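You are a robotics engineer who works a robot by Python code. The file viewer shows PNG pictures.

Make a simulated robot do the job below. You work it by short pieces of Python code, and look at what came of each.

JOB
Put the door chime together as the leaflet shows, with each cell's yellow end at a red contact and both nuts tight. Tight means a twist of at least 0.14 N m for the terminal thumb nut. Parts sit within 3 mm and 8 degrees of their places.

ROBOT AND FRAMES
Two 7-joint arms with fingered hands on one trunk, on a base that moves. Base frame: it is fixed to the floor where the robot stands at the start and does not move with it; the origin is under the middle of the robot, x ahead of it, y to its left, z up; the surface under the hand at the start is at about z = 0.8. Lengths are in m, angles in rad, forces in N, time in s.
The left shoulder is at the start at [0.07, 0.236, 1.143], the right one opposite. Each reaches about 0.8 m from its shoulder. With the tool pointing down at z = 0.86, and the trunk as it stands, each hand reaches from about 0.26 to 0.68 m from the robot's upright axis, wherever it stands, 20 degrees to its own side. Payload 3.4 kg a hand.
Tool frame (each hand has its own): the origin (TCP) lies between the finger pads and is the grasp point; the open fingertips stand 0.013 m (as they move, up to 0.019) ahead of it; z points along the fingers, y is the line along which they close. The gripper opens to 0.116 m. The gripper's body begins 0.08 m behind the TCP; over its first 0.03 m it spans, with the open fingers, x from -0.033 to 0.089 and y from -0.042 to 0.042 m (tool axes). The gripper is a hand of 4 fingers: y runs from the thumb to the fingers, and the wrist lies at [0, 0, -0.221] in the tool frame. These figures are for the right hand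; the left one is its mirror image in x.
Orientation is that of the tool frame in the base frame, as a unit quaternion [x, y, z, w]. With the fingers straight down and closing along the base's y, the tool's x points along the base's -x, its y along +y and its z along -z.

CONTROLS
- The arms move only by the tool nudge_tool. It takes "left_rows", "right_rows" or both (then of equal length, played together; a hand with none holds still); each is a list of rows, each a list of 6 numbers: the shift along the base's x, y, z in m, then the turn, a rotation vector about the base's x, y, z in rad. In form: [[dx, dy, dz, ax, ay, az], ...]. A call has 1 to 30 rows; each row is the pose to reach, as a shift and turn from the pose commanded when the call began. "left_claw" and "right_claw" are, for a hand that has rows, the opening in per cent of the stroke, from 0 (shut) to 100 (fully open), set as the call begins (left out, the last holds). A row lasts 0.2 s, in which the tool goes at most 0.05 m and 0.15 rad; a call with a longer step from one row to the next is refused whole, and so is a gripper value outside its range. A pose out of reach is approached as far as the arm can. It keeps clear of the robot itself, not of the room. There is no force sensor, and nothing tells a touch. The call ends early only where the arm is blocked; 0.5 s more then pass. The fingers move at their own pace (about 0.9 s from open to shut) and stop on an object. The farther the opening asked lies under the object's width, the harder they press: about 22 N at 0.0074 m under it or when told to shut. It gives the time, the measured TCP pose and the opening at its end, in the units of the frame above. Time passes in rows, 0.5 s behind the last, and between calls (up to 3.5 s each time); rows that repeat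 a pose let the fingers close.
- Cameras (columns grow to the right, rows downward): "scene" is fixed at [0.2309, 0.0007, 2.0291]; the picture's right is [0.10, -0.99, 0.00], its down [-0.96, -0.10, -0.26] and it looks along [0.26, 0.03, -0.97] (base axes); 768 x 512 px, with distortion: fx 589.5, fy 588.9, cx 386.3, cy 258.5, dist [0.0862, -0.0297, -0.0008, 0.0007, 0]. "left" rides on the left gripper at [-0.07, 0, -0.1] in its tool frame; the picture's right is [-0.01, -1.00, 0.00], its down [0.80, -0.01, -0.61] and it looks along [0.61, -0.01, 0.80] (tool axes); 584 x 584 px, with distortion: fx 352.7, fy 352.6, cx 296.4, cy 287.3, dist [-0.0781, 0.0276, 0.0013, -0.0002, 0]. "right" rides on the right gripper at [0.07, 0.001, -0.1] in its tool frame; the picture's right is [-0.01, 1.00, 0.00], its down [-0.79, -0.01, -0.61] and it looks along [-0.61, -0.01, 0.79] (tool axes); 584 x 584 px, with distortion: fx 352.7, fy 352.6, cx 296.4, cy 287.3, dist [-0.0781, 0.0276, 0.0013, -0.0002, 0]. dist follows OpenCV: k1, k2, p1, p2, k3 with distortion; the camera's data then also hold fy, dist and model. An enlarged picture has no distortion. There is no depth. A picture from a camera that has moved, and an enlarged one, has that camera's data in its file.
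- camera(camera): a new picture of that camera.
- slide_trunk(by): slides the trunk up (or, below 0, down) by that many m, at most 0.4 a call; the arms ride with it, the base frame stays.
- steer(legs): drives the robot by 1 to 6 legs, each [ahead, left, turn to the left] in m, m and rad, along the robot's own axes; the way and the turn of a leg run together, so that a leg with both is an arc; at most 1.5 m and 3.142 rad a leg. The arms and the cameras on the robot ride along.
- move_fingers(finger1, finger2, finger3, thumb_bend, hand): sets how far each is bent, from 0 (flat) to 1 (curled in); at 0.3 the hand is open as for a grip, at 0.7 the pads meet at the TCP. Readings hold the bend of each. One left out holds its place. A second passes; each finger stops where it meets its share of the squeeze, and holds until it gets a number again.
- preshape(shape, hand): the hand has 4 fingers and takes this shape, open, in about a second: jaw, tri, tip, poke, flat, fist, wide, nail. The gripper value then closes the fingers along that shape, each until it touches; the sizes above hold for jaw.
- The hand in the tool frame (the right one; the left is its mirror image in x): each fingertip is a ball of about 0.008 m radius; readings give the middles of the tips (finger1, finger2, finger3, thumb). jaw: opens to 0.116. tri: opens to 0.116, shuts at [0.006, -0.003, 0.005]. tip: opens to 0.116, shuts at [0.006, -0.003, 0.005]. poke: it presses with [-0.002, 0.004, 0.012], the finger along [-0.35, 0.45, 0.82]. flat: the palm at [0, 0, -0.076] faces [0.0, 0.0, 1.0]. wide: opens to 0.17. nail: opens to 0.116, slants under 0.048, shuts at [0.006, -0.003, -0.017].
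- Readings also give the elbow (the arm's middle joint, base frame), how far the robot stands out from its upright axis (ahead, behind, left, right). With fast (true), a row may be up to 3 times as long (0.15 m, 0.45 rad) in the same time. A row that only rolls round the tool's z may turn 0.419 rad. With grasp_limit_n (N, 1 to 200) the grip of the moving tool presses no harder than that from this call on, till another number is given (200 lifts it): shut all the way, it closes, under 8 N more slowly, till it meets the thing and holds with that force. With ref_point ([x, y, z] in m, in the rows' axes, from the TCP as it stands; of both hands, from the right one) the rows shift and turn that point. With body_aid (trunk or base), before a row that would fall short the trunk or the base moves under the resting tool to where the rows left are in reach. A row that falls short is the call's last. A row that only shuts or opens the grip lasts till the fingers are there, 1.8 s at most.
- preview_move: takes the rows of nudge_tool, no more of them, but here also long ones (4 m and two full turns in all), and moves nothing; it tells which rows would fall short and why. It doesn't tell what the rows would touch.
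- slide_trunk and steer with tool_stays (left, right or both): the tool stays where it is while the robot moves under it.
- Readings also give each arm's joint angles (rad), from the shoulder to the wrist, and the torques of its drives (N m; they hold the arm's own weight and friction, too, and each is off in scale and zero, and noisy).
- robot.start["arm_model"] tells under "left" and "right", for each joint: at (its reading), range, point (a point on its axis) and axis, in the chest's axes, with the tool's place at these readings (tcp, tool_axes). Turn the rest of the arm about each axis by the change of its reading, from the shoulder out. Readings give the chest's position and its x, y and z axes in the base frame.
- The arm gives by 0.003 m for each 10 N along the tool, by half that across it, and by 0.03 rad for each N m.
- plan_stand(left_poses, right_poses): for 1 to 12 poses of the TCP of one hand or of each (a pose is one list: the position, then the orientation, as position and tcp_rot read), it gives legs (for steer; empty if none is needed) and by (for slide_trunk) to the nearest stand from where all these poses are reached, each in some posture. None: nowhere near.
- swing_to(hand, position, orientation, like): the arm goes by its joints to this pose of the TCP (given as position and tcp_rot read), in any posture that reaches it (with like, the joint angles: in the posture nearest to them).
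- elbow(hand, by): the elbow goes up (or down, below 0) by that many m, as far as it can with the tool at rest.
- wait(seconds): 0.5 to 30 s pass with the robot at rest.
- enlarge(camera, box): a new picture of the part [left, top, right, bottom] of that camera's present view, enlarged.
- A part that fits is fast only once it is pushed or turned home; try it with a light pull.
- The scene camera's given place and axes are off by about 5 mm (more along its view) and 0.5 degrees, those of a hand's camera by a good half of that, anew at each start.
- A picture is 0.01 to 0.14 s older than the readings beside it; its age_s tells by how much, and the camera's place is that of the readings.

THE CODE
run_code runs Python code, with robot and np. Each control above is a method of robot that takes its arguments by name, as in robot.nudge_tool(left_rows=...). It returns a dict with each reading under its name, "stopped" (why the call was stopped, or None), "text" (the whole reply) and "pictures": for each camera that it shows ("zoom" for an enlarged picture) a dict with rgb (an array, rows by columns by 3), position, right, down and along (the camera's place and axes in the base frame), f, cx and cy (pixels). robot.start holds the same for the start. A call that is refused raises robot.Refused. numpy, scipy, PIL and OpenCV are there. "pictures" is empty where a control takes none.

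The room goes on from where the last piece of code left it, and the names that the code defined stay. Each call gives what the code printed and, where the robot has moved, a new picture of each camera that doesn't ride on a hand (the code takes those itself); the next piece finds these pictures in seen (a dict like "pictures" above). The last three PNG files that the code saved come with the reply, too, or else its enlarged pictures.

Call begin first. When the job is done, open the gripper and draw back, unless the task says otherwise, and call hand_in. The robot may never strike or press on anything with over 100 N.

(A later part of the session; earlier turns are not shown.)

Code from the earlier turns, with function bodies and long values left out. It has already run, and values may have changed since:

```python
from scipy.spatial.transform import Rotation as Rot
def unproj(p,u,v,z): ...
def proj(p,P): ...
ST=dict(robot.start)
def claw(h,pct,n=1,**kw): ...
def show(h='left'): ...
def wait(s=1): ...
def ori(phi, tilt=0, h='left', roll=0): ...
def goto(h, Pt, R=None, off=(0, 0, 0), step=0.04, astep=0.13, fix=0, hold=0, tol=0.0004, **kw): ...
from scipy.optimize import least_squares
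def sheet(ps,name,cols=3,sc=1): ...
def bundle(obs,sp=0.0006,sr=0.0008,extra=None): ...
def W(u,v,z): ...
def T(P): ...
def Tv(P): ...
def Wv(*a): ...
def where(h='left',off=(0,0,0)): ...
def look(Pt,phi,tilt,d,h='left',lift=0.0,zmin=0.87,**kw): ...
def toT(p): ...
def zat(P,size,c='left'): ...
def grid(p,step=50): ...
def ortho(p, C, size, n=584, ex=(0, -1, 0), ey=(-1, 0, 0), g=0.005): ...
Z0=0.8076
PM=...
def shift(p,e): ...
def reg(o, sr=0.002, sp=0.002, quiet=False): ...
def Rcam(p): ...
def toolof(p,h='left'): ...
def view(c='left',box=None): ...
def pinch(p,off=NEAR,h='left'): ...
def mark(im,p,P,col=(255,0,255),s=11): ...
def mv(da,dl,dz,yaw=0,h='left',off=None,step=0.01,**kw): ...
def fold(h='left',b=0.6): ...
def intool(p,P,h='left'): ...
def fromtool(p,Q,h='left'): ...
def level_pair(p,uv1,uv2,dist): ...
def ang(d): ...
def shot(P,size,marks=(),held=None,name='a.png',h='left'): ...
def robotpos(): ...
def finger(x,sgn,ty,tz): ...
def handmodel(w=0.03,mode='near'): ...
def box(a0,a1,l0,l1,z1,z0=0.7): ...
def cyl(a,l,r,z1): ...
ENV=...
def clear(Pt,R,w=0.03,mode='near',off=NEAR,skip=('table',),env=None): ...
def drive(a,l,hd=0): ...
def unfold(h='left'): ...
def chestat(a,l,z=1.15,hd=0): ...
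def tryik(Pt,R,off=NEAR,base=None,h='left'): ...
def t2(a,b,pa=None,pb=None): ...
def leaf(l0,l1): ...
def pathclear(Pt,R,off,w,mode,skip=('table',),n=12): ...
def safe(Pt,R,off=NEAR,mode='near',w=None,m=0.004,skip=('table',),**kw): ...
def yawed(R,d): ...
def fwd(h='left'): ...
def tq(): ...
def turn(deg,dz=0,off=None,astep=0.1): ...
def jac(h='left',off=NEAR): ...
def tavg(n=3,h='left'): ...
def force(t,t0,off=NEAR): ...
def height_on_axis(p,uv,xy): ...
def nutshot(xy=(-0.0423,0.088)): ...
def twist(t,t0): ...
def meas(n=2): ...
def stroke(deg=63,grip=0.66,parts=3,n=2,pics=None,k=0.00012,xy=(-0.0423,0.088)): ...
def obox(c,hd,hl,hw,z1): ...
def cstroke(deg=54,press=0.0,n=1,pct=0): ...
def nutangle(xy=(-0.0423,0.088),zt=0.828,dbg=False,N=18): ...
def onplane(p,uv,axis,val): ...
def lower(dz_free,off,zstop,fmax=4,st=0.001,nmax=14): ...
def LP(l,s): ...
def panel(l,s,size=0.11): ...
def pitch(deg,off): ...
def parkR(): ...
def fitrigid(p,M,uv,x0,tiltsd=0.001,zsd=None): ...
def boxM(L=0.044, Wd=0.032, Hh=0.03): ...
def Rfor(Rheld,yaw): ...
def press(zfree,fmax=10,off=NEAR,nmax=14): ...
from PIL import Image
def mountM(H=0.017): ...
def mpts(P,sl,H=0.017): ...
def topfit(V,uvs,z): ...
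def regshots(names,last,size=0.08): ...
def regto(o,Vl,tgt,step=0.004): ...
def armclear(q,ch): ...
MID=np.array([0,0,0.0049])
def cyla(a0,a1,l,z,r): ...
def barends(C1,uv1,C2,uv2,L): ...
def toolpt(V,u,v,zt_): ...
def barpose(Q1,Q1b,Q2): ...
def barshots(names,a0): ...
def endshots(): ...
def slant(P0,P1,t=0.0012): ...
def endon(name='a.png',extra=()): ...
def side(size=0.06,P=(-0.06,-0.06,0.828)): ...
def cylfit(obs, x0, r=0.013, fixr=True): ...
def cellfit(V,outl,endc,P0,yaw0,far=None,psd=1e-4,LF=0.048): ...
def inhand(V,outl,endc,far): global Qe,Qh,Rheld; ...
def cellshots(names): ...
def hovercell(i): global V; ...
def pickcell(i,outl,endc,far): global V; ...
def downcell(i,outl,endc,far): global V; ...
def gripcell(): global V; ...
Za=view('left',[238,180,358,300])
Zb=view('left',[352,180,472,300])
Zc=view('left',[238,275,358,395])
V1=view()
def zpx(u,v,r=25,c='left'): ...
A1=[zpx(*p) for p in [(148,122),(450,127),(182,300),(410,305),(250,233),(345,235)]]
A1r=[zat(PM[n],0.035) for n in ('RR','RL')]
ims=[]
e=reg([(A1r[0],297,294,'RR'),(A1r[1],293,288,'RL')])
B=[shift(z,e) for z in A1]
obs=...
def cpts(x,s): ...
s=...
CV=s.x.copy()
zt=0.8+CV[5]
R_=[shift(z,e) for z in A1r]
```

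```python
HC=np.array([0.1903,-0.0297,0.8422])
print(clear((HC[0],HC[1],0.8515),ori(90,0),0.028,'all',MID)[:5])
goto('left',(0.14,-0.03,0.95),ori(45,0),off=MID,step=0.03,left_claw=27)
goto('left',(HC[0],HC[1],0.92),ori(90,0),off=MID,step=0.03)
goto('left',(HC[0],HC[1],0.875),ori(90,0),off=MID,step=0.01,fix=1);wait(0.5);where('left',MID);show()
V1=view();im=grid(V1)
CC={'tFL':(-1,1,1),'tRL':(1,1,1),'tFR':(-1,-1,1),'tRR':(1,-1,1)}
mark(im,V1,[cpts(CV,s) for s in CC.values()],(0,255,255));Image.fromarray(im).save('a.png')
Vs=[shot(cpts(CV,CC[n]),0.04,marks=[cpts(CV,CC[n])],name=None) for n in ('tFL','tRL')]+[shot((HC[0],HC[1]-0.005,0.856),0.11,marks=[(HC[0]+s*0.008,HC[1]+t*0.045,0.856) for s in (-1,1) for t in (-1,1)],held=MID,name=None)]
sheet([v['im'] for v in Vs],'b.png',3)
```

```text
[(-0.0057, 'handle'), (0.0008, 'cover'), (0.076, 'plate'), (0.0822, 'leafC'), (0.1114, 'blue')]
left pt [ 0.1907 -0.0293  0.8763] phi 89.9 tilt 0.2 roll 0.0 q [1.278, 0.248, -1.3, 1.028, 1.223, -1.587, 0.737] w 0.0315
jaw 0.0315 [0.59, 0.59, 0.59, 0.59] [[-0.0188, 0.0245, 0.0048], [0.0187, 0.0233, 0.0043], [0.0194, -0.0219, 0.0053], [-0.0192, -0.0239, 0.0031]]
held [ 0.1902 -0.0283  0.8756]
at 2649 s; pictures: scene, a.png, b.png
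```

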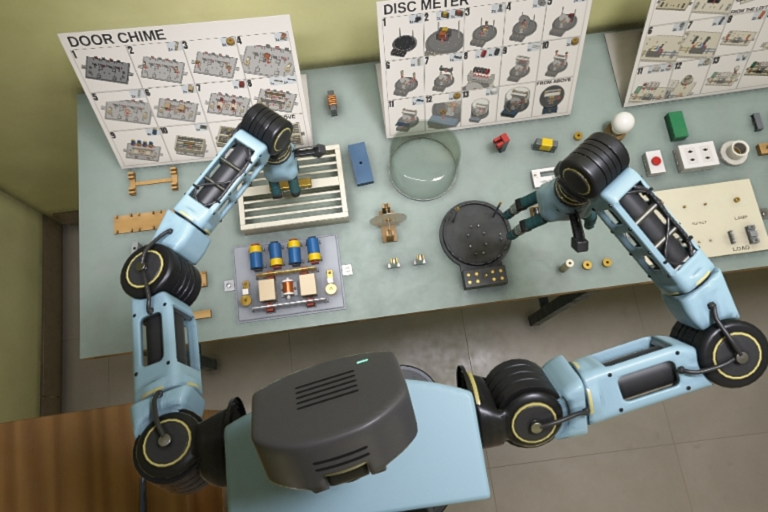

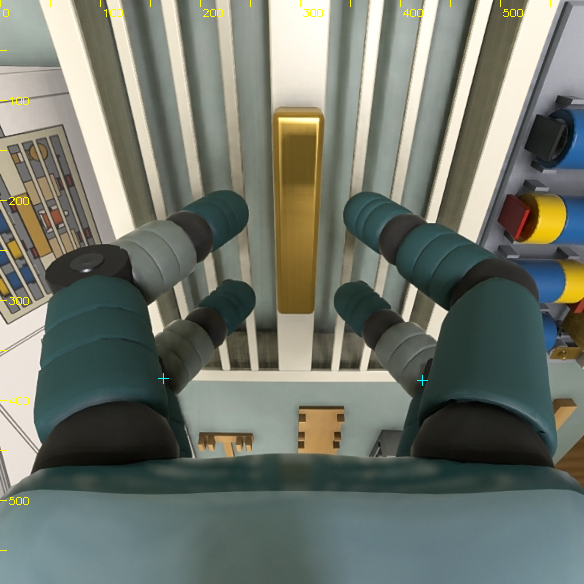

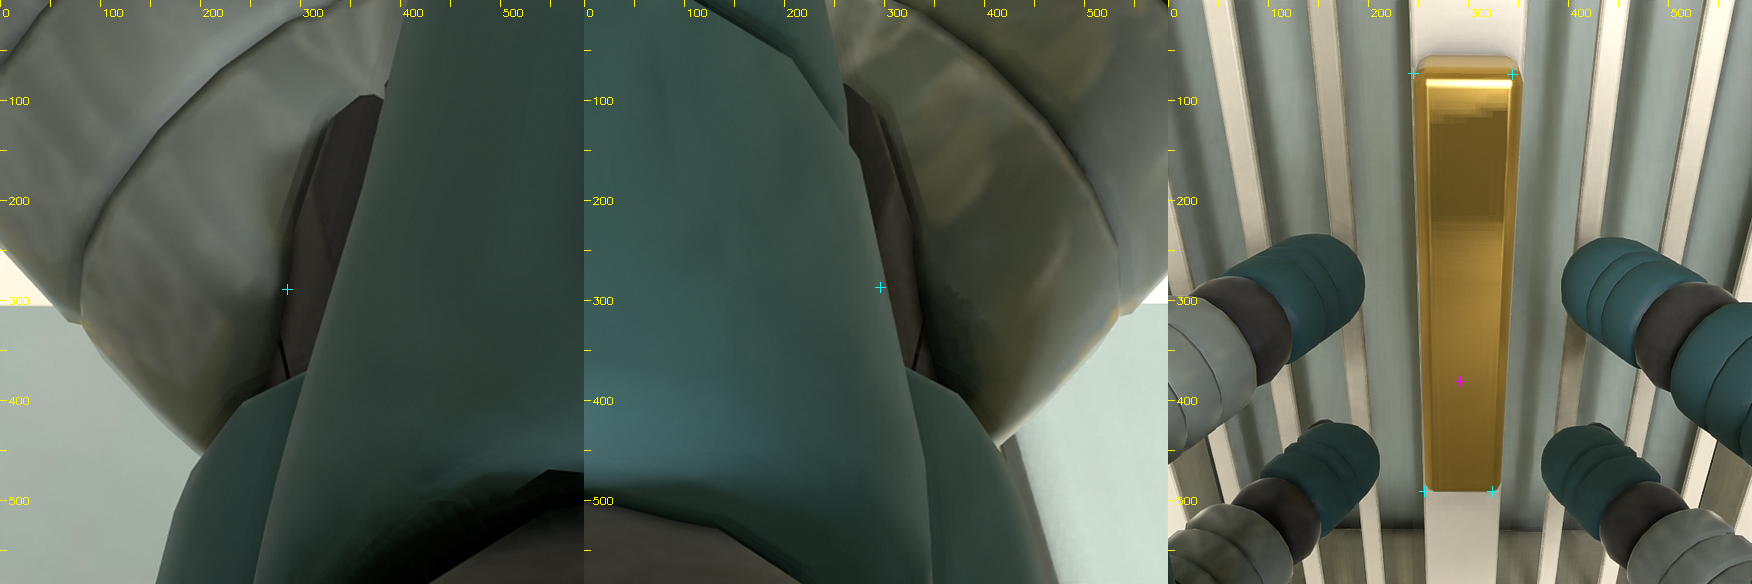

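```python
mv(-0.0008,-0.0012,0,off=MID)
z=fromtool(view(),MID)[2]
F=lower(0.854-z,MID,0.8505,fmax=1.3,st=0.001,nmax=6);show()
V=shot((HC[0],HC[1]-0.005,0.856),0.11,marks=[(HC[0]+s*0.008,HC[1]+t*0.045,0.856) for s in (-1,1) for t in (-1,1)],held=MID)
```

```text
0.8542 F [0.  0.2 0.1] | 0.8518 F [0.1 0.  0.2] | 0.8514 F [0.2 0.4 0.7] | 0.8513 F [0.1 0.2 2.5] | 
jaw 0.032 [0.6, 0.59, 0.59, 0.59] [[-0.0199, 0.0234, 0.0047], [0.0196, 0.0237, 0.0052], [0.0193, -0.0237, 0.0041], [-0.0192, -0.0239, 0.0031]]
held [ 0.1882 -0.0297  0.8513]
at 2659 s; pictures: scene, a.png
```

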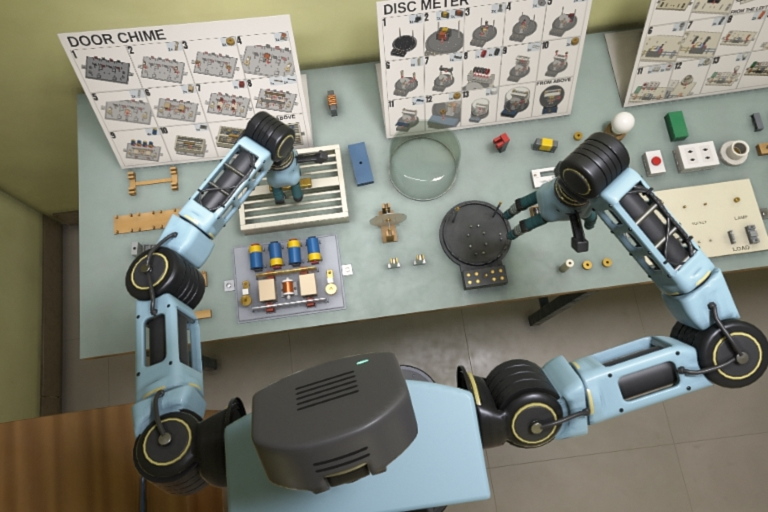

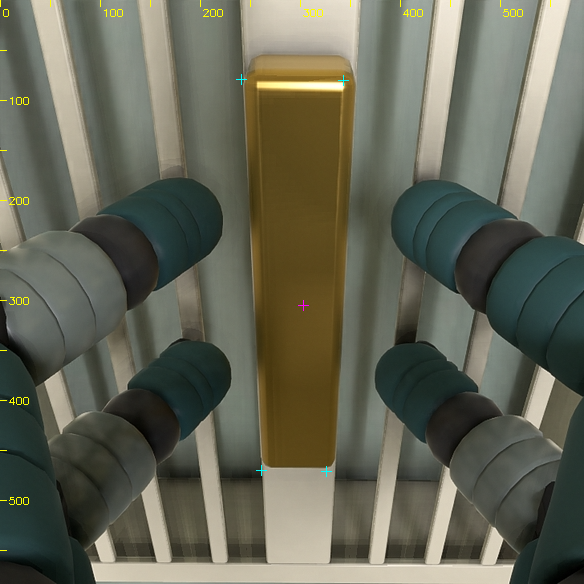

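```python
mv(0.001,0,0.0017,off=MID)
claw('left',0,6,grasp_limit_n=200);wait(0.5);show()
Vg=shot((HC[0],HC[1]+0.01,0.85),0.13,held=MID,name='b.png')
t0=tavg(2).mean(0)
mv(0,0,0.012,off=MID,step=0.002);wait(1.5);print(force(tavg(2).mean(0),t0,MID));show()
V=shot(fromtool(view(),intool(Vg,np.array((HC[0],HC[1]+0.01,0.85)))),0.13,held=MID)
```

```text
jaw 0.0147 [0.66, 0.66, 0.66, 0.65] [[-0.0188, 0.0137, 0.0036], [0.0194, 0.0136, 0.0038], [0.019, -0.0143, 0.0036], [-0.019, -0.0142, 0.0031]]
held [ 0.189  -0.0283  0.8523]
[-0.1515 -0.0852 -0.4529]
jaw 0.0148 [0.66, 0.66, 0.66, 0.65] [[-0.0188, 0.0137, 0.0036], [0.0194, 0.0136, 0.0038], [0.019, -0.0143, 0.0036], [-0.019, -0.0142, 0.0031]]
held [ 0.1906 -0.0296  0.8653]
at 2668 s; pictures: scene, b.png, a.png
```

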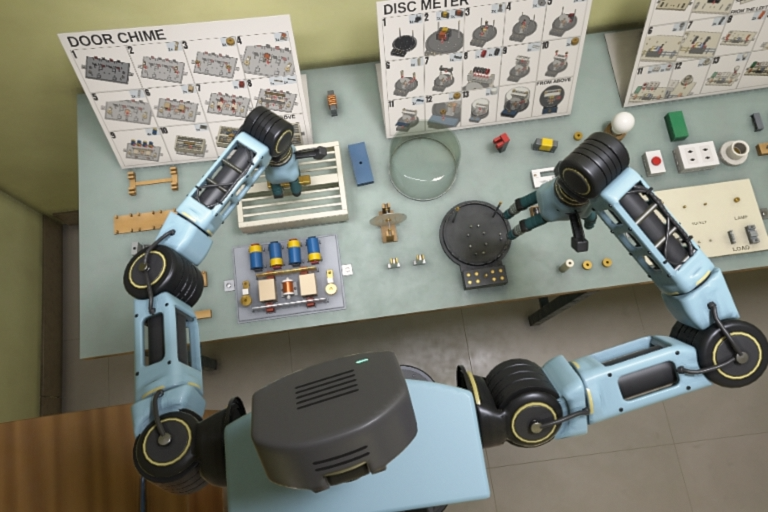

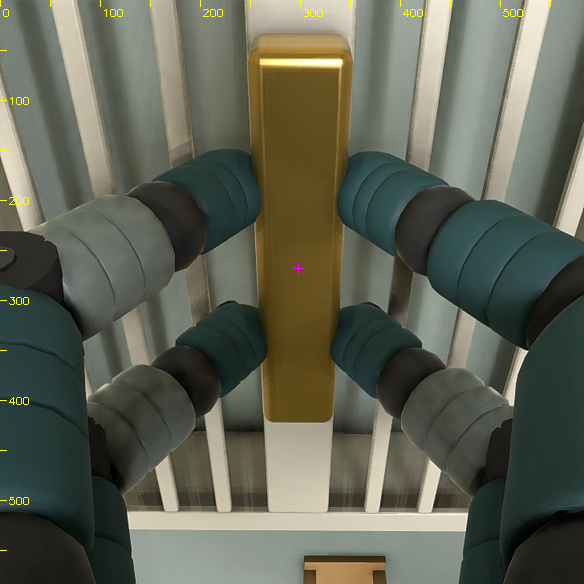

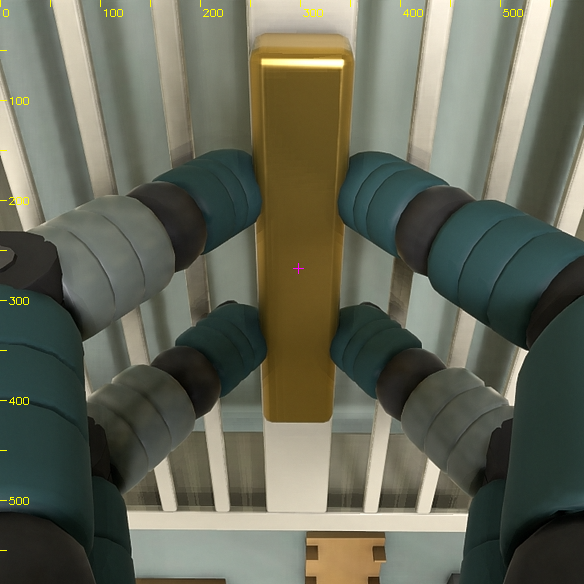

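```python
zt=0.8422
for n,(u,v) in dict(nearbase=(300.5,33),s1=(268,512),s2=(327,513),far=(298,530),farL=(140,529),farR=(460,532),sl1=(172,511),sl2=(225,511),sl3=(372,513),sl4=(425,513),stripL=(246,5),stripR=(356,5)).items():
    print(n,unproj(Vg,u,v,zt))
Z1=shot(fromtool(view(),intool(Vg,np.array((HC[0],HC[1]-0.05,0.845)))),0.04,name=None)
Z2=shot(fromtool(view(),intool(Vg,np.array((HC[0],HC[1]+0.105,0.8422)))),0.06,name=None)
Z3=view();Z3['im']=grid(Z3)
sheet([Z1['im'],Z2['im'],Z3['im']],'a.png',3)
```

```text
nearbase [ 0.189  -0.0736  0.8422]
s1 [0.1985 0.0773 0.8422]
s2 [0.1784 0.0776 0.8422]
far [0.1882 0.0879 0.8422]
farL [0.2435 0.0877 0.8422]
farR [0.1311 0.0886 0.8422]
sl1 [0.231  0.077  0.8422]
sl2 [0.213  0.0768 0.8422]
sl3 [0.1631 0.0775 0.8422]
sl4 [0.145  0.0774 0.8422]
stripL [ 0.1989 -0.0782  0.8422]
stripR [ 0.179  -0.0784  0.8422]
at 2668 s; pictures: a.png
```

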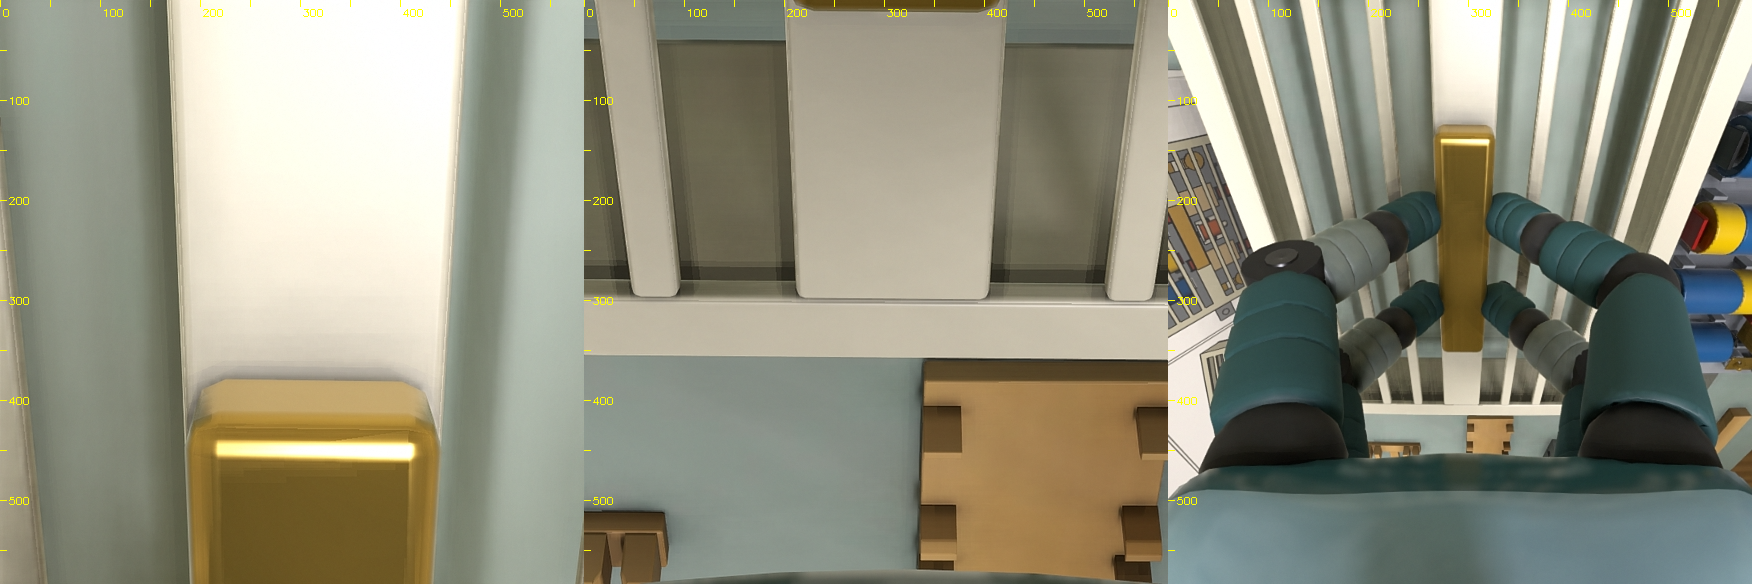

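```python
Qh=intool(Vg,np.array([0.1888,-0.029,0.8435]));Rheld=toolof(Vg)[1].inv()*Rot.from_euler('z',np.radians(0.26));print(Qh)
Rm0=Rfor(Rheld,0)
mv(0,0,0.06,off=MID,step=0.01)
goto('left',(0.1,-0.015,0.912),Rm0,off=Qh,step=0.015)
goto('left',(0.0,0.0,0.912),Rm0,off=Qh,step=0.015)
goto('left',(0.0,0.0,0.897),Rm0,off=Qh,step=0.005,fix=1);wait(0.5);where('left',Qh);show()
V1=view();im=grid(V1);mark(im,V1,[PM[n] for n in PM if n[0] in 'spFR'],(0,255,255));Image.fromarray(im).save('a.png')
r=robot.enlarge(camera='scene',box=[205,195,375,335]);Image.fromarray(r['pictures']['zoom']['rgb']).save('b.png')
```

```text
[-0.0008 -0.0002  0.0137]
left pt [ 0.0002 -0.0006  0.8993] phi 89.8 tilt 0.3 roll 0.2 q [1.141, 0.744, -1.258, 2.098, 1.299, -1.738, 1.281] w 0.0145
jaw 0.0145 [0.66, 0.66, 0.66, 0.65] [[-0.0188, 0.0137, 0.0036], [0.0194, 0.0136, 0.0038], [0.019, -0.0143, 0.0036], [-0.019, -0.0142, 0.0031]]
at 2676 s; pictures: scene, a.png, b.png
```

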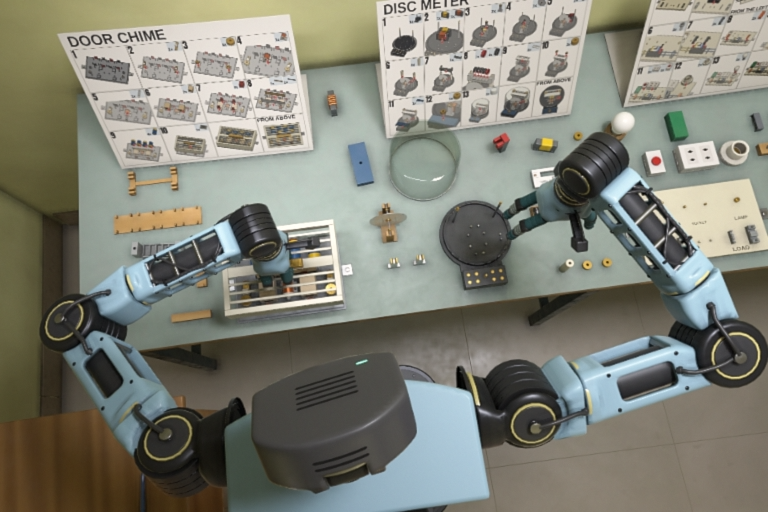

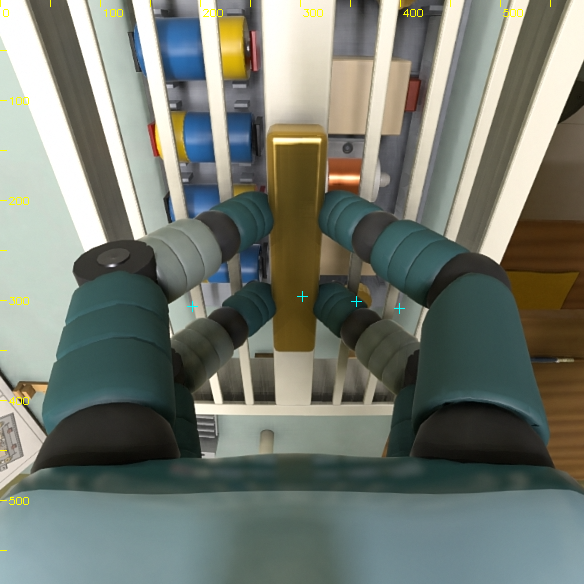

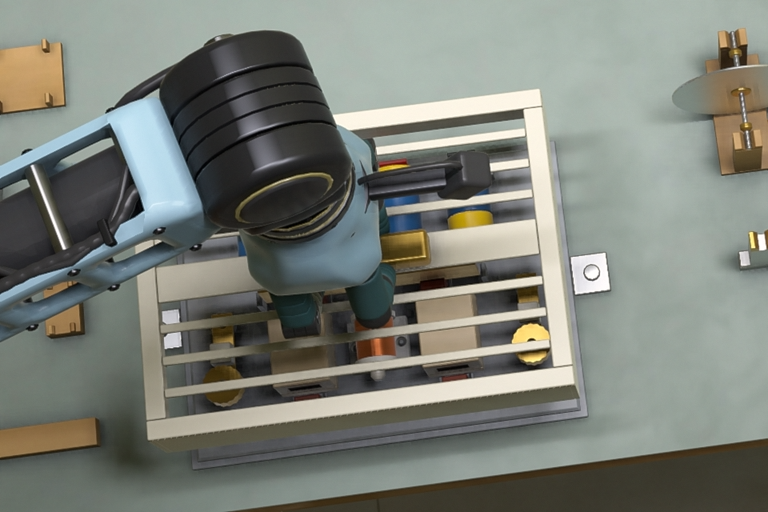

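```python
pts=np.array([[a,l,0.93] for a in (-0.12,-0.05,0.02,0.08) for l in (-0.2,-0.26,-0.32,-0.4)])
print(sorted([(round(float(f(pts).min()),3),k) for k,f in ENV.items() if k not in('cover','handle')])[:5])
r=goto('right',(-0.07,-0.33,1.03),ori(45,15,'right'));where('right')
r=goto('right',(-0.05,-0.25,0.95),ori(75,28,'right'));where('right');wait(0.5)
VR=view('right');im=grid(VR)
PM['FR']=(-0.084,-0.1143,0.8022)
mark(im,VR,[PM[n] for n in ('FR','RR','FL')],(0,255,255));Image.fromarray(im).save('a.png')
print(T(np.array(ST['right_elbow'])))
```

```text
[(0.017, 'rod2'), (0.06, 'disc'), (0.061, 'dome'), (0.064, 'rod1'), (0.1, 'meter')]
NOTE: right hand out of reach, approached as far as the arm can row 7 (row 7: joint 4 at its end (1 is at the shoulder); short by 0.024 m and 0.122 rad)
right pt [-0.0612 -0.3537  1.036 ] phi 38.3 tilt 12.5 roll 0.8 q [2.08, 1.499, -1.745, 2.512, 1.798, -1.527, -1.215] w 0.1157
NOTE: right hand out of reach, approached as far as the arm can row 1 (row 1: joint 4 at its end (1 is at the shoulder); short by 0.012 m and 0.052 rad)
right pt [-0.0595 -0.3457  1.0307] phi 41.3 tilt 14.0 roll 1.5 q [2.058, 1.496, -1.754, 2.513, 1.787, -1.478, -1.264] w 0.1157
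[-0.2722 -0.6219  1.1907]
at 2679 s; pictures: scene, a.png
```

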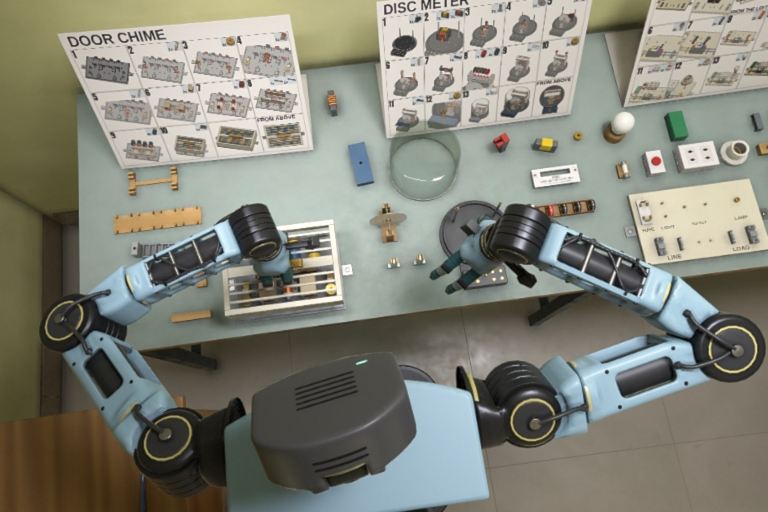

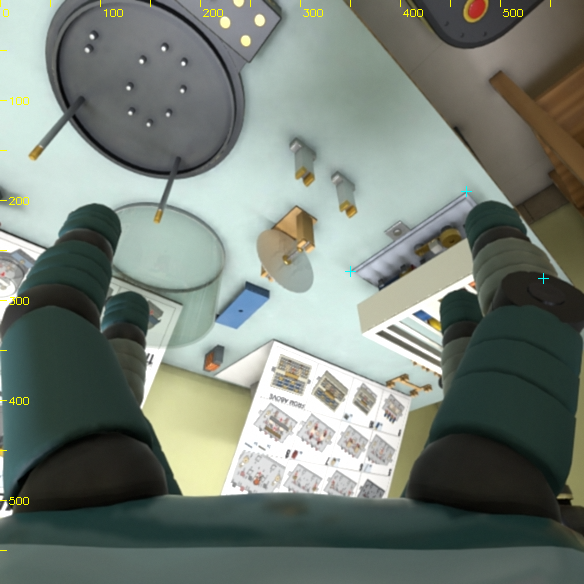

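```python
r=goto('right',(0.0,-0.27,1.02),ori(60,15,'right'));where('right')
r=goto('right',(0.0,-0.235,0.97),ori(90,26,'right'));where('right');wait(0.5)
VR=view('right');im=grid(VR)
mark(im,VR,[PM[n] for n in ('FR','RR','FL')],(0,255,255));Image.fromarray(im).save('a.png')
```

```text
right pt [-0.0006 -0.2708  1.0218] phi 60.4 tilt 14.9 roll -0.0 q [2.042, 1.089, -1.836, 2.271, 1.805, -1.295, -1.473] w 0.1157
right pt [ 0.0005 -0.2345  0.9698] phi 90.0 tilt 26.3 roll -0.1 q [1.798, 1.086, -1.84, 2.19, 1.852, -1.054, -2.131] w 0.1157
at 2683 s; pictures: scene, a.png
```

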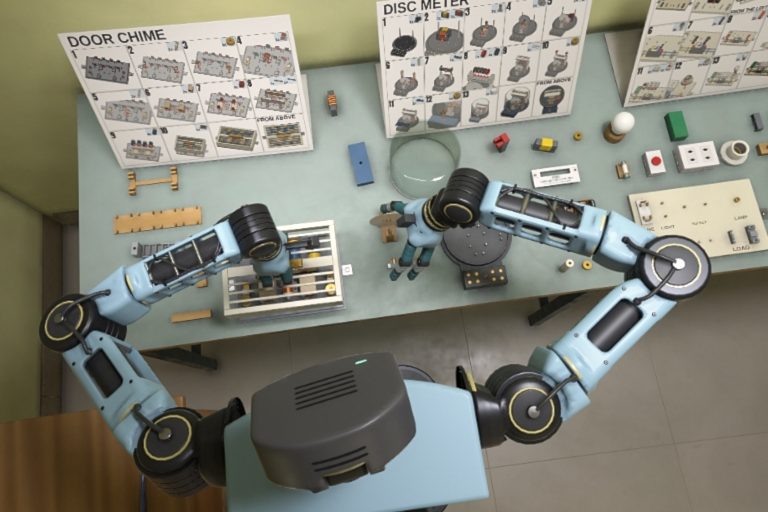

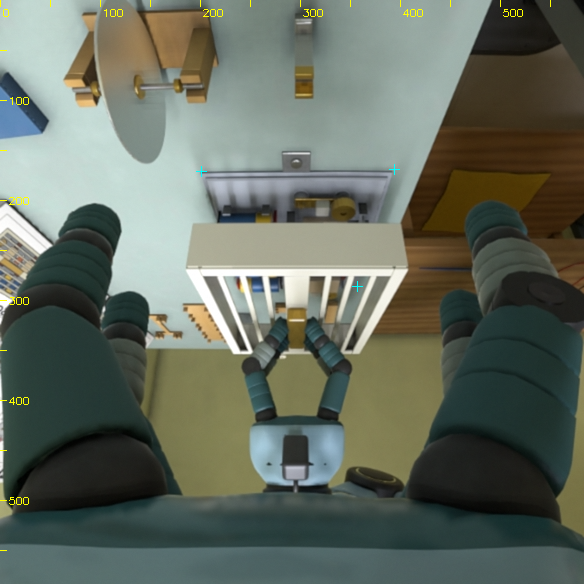

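```python
HA,HL,HH=0.0841,0.1141,0.0425
def covpt(x,s): return Rot.from_rotvec(x[3:]).apply([s[0]*HA,s[1]*HL,(s[2]-1)*HH])+x[:3]
def covnow():
    v=view();return np.r_[fromtool(v,Qh),(toolof(v)[1]*Rheld).as_rotvec()]
SG=[(1,-1,0),(-1,-1,0),(1,-1,1),(-1,-1,1),(1,1,1),(-1,1,1)]
def sideshots():
    x=covnow();print('by arm',x[:3],np.degrees(x[3:]))
    Ps=[PM['RR'],PM['FR']]+[covpt(x,s) for s in SG]
    Zs=[shot(P,0.05,marks=[P],name=None,h='right') for P in Ps]
    sheet([z['im'] for z in Zs],'a.png',3);return Zs
Zs=sideshots()
```

```text
by arm [0.001  0.0002 0.8994] [ 0.0693 -0.2335  0.2113]
at 2683 s; pictures: a.png
```

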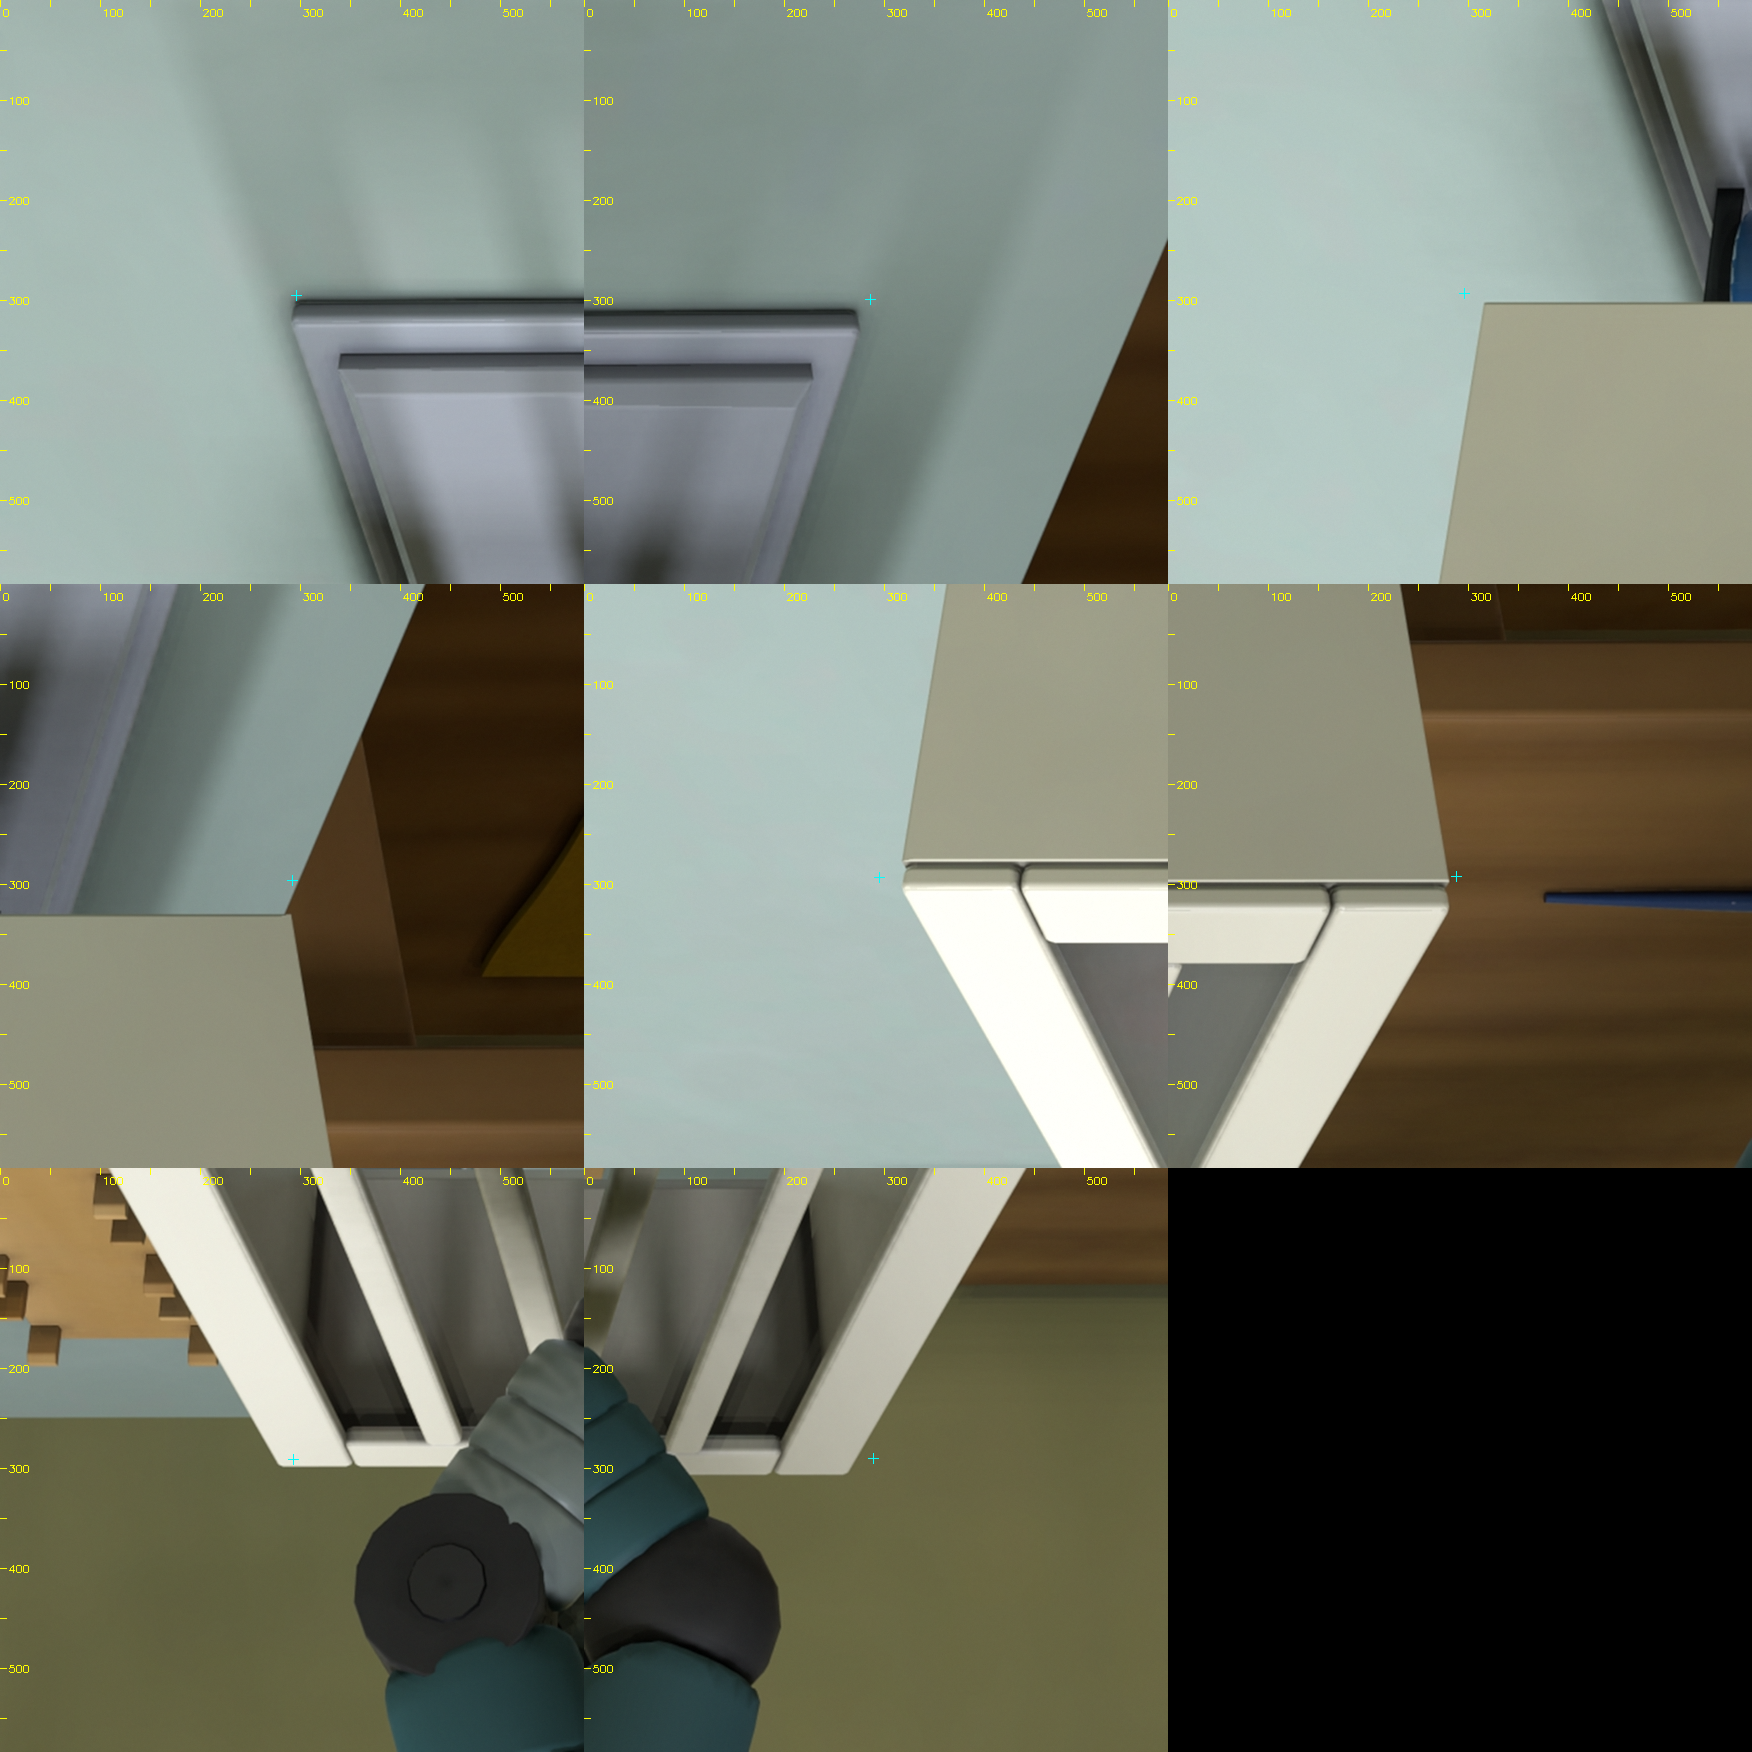

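```python
z=covnow()[2];print(z)
mv(0,0,0.886-z,off=Qh,step=0.004)
F=lower(-0.0002,Qh,0.8585,fmax=2,st=0.003,nmax=10);wait(0.5)
Zs=sideshots()
def frontshots():
    out=[]
    for P in (PM['FL'],PM['FR']):
        z=zat(P,0.05,'scene');z['im']=grid(z);out.append(z)
    sheet([z['im'] for z in out],'b.png',2);return out
Fs=frontshots()
```

```text
0.8993918983961845
0.8812 F [0.  0.  0.2] | 0.8783 F [0.  0.1 0. ] | 0.8744 F [0.1 0.1 0.1] | 0.8725 F [ 0.  -0.1 -0.2] | 0.8694 F [ 0.1  0.1 -0. ] | 0.8660 F [ 0.2 -0.  -0. ] | 0.8627 F [ 0.2 -0.1 -0.3] | 0.8594 F [0.1 0.  0.2] | 0.8578 F [0.2 0.  0.1] | 
by arm [ 0.0008 -0.0022  0.8578] [ 0.0829 -0.2383  0.2417]
at 2702 s; pictures: scene, a.png, b.png
```

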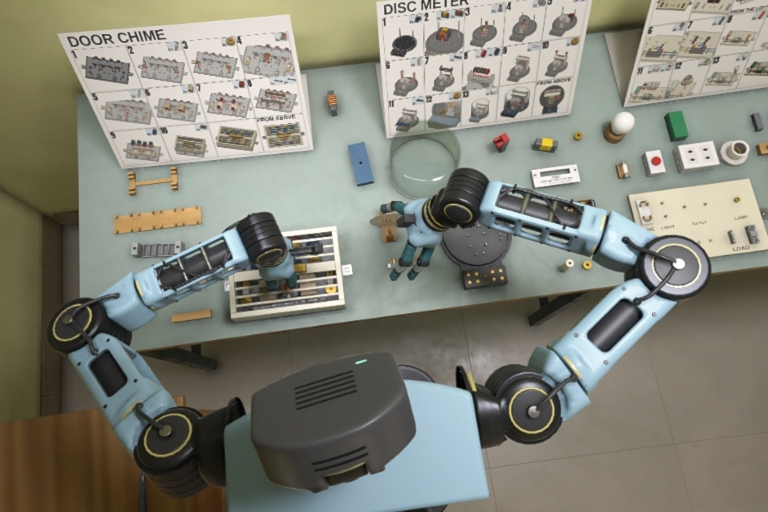

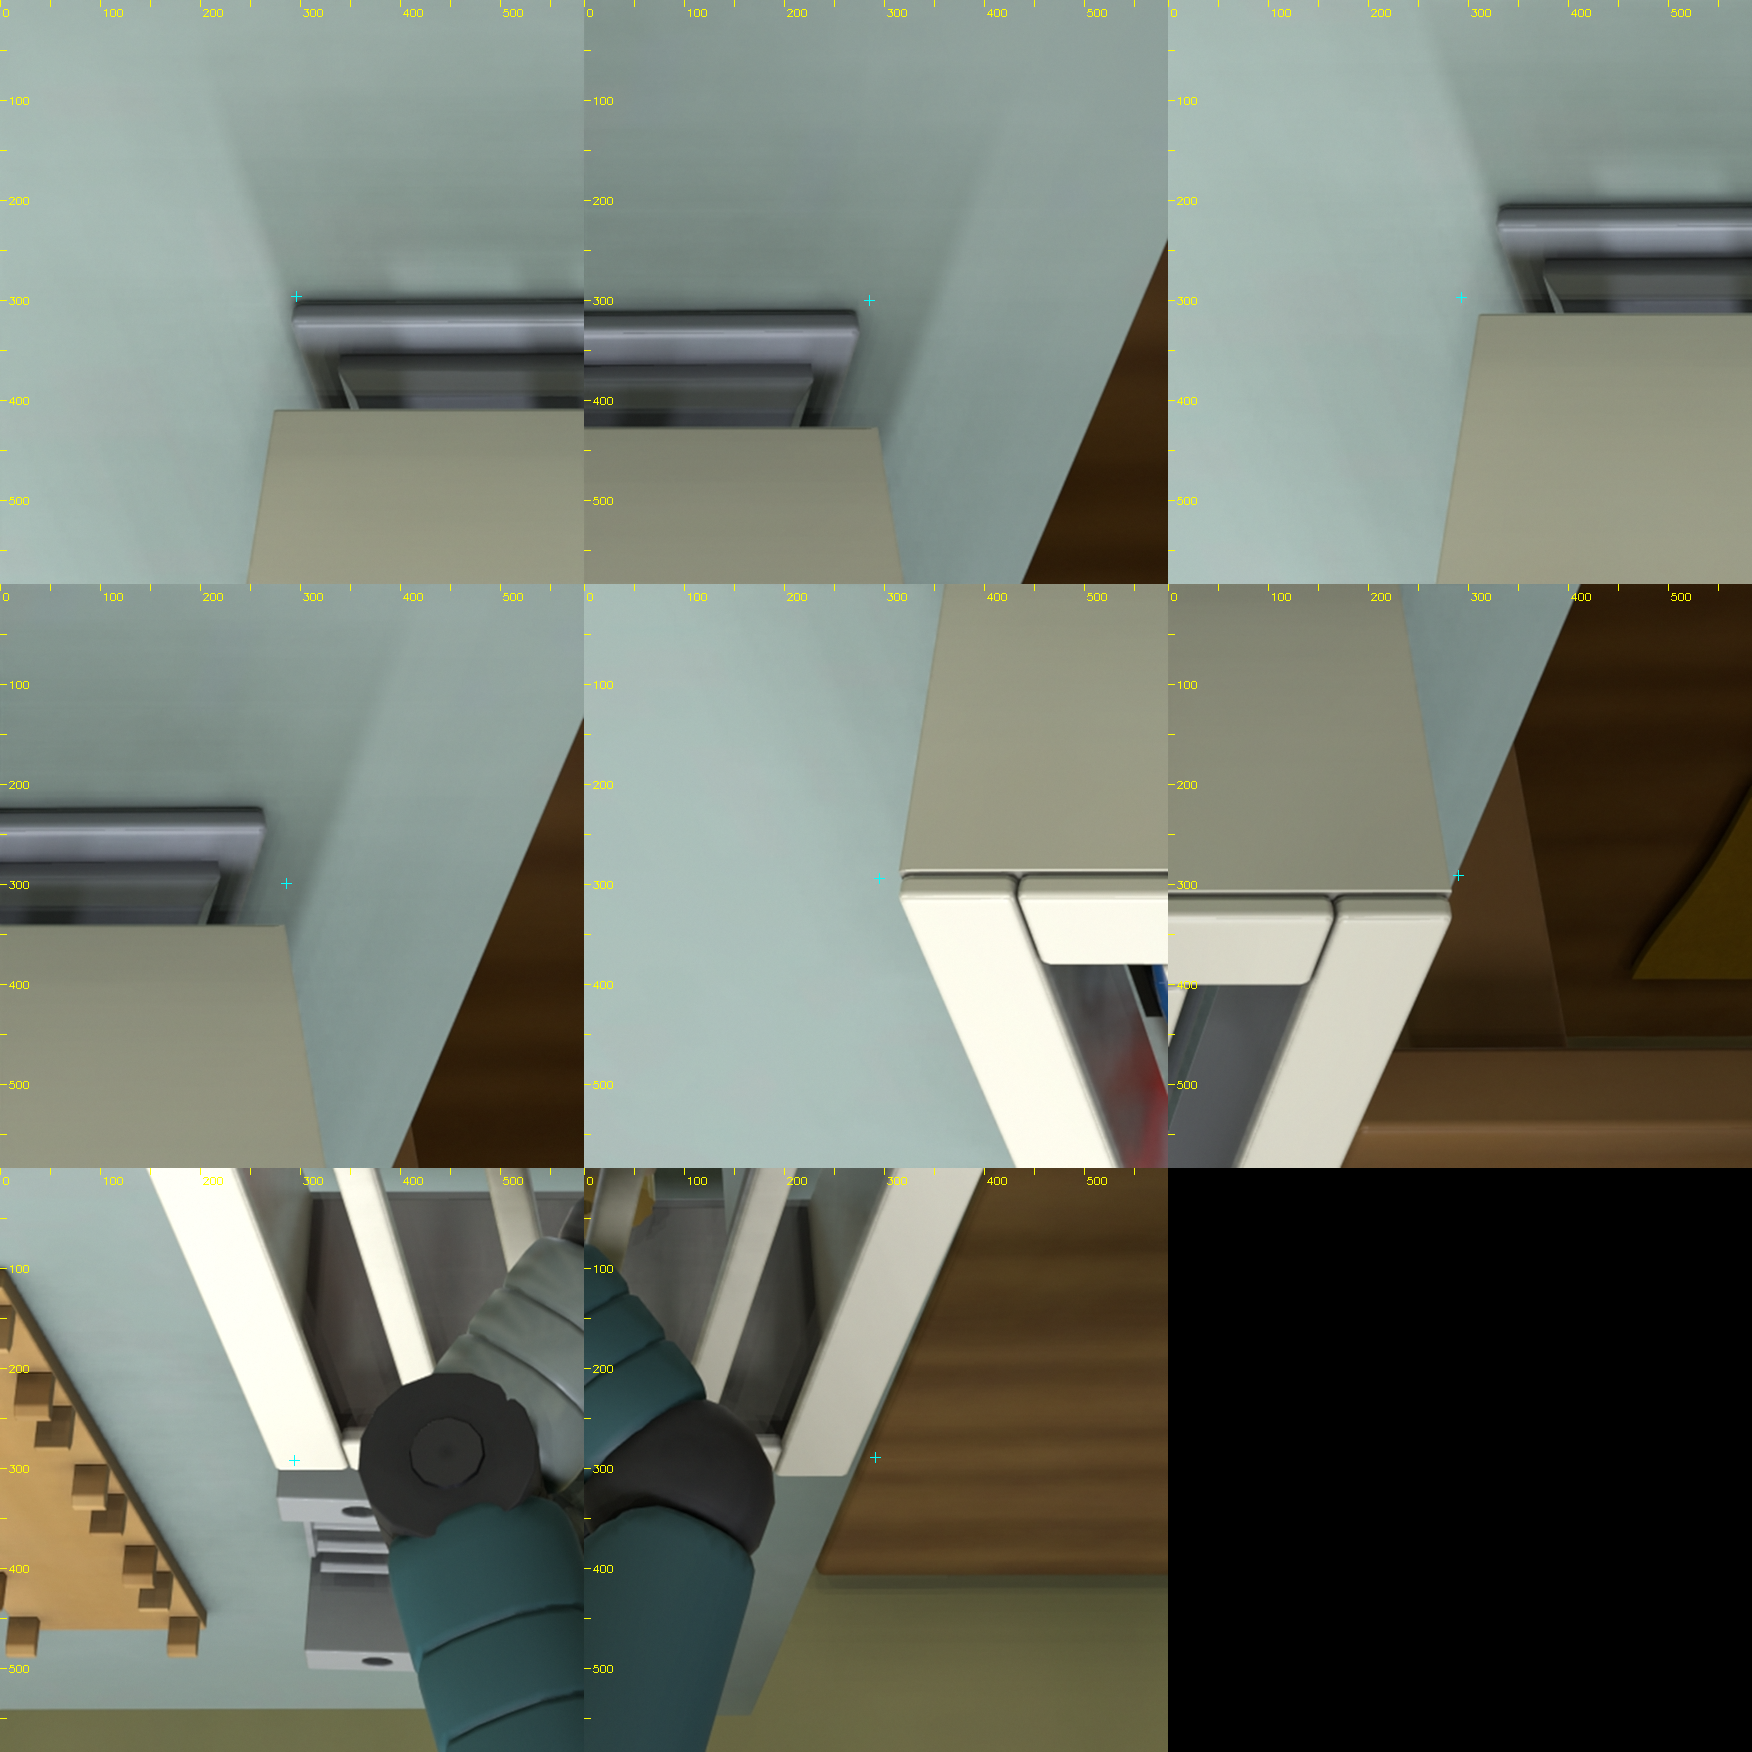

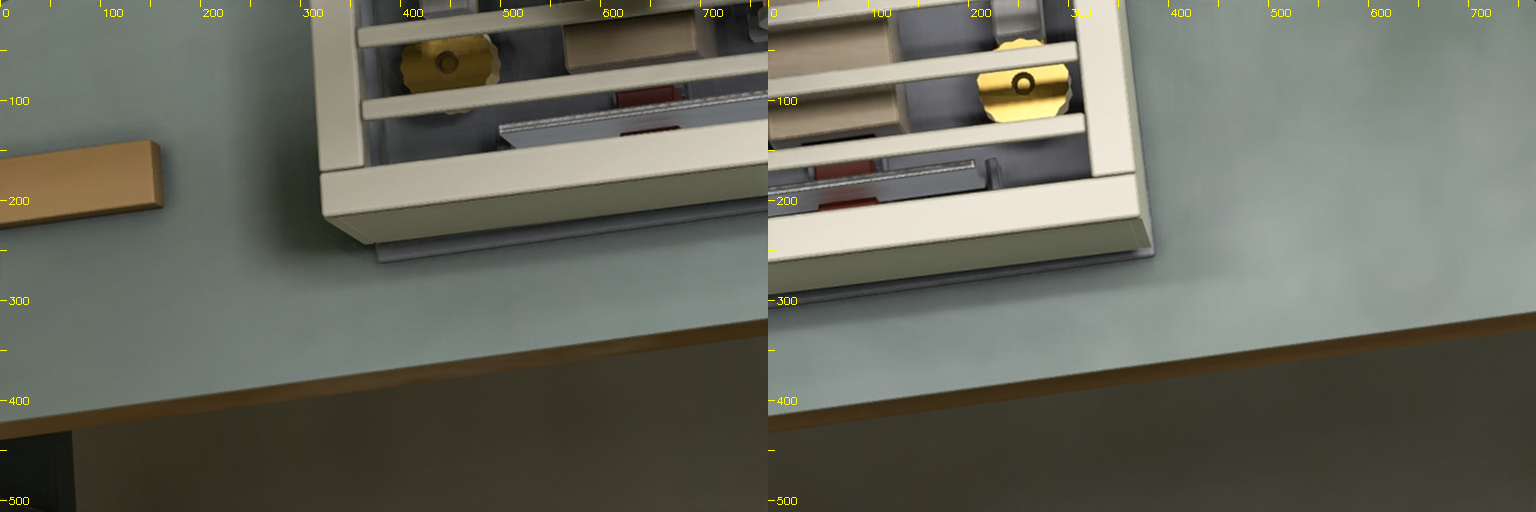

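```python
def covfit(oR,oS):
    xa=covnow()
    def f(x):
        out=[]
        for o,e,sd in ((oR,x[6:12],2.),(oS,x[12:18],1.5)):
            for p,u,v,n in o:
                P=PM[n] if isinstance(n,str) else covpt(x[:6],n)
                out+=list((proj(shift(p,e),P)[0]-(u,v))/sd)
        return np.r_[out,(x[:6]-xa)/[.003,.003,.001,.005,.005,.01],x[6:12]/[.003,.003,.003,.01,.01,.01],x[12:18]/[.004,.004,.004,.004,.004,.004]]
    s=least_squares(f,np.r_[xa,np.zeros(12)],x_scale=0.001)
    C=np.linalg.inv(s.jac.T@s.jac)
    print('cover',s.x[:3],np.degrees(s.x[3:6]),'sd',np.sqrt(np.diag(C))[:6].round(4));print(s.fun.round(1));return s.x[:6]
x=covfit([(Zs[0],292,321,'RR'),(Zs[1],276,331,'FR'),(Zs[0],274,410,SG[0]),(Zs[1],294,428,SG[1]),(Zs[4],316,315,SG[2]),(Zs[5],284,334,SG[3]),(Zs[6],275,301,SG[4]),(Zs[7],264,308,SG[5])],
 [(Fs[0],379,261,'FL'),(Fs[0],368,245,(-1,1,0)),(Fs[0],323,217,(-1,1,1)),(Fs[1],386,254,'FR'),(Fs[1],382,247,(-1,-1,0)),(Fs[1],372,215,(-1,-1,1))])
```

```text
cover [ 0.0008 -0.0008  0.8572] [ 0.2071 -0.1526 -0.5168] sd [0.0002 0.0003 0.0004 0.0034 0.0025 0.002 ]
[ 0.8  0.1 -0.5 -0.1  0.3  1.6 -0.4  1.3 -1.8 -1.6  1.7 -0.9 -0.  -0.2  0.  -0.6  0.4 -0.5 -0.6  0.   0.6  0.5  0.1 -0.1  0.  -0.3 -0.6  0.3 -0.   0.5 -0.6
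  0.4  0.3 -1.3  0.  -0.8 -0.5  0.2  0.   0.5 -0.   0.3 -1.  -0.2 -0.3  0.3]
at 2702 s; pictures: none, as the robot has not moved
```

```python
mv(-0.0008,0.0008,-0.005,yaw=0.5,off=Qh,step=0.003);wait(0.7)
Zs=sideshots();Fs=frontshots()
```

```text
by arm [ 0.0007 -0.0011  0.8519] [-0.0096 -0.2414  0.3108]
at 2704 s; pictures: scene, a.png, b.png
```

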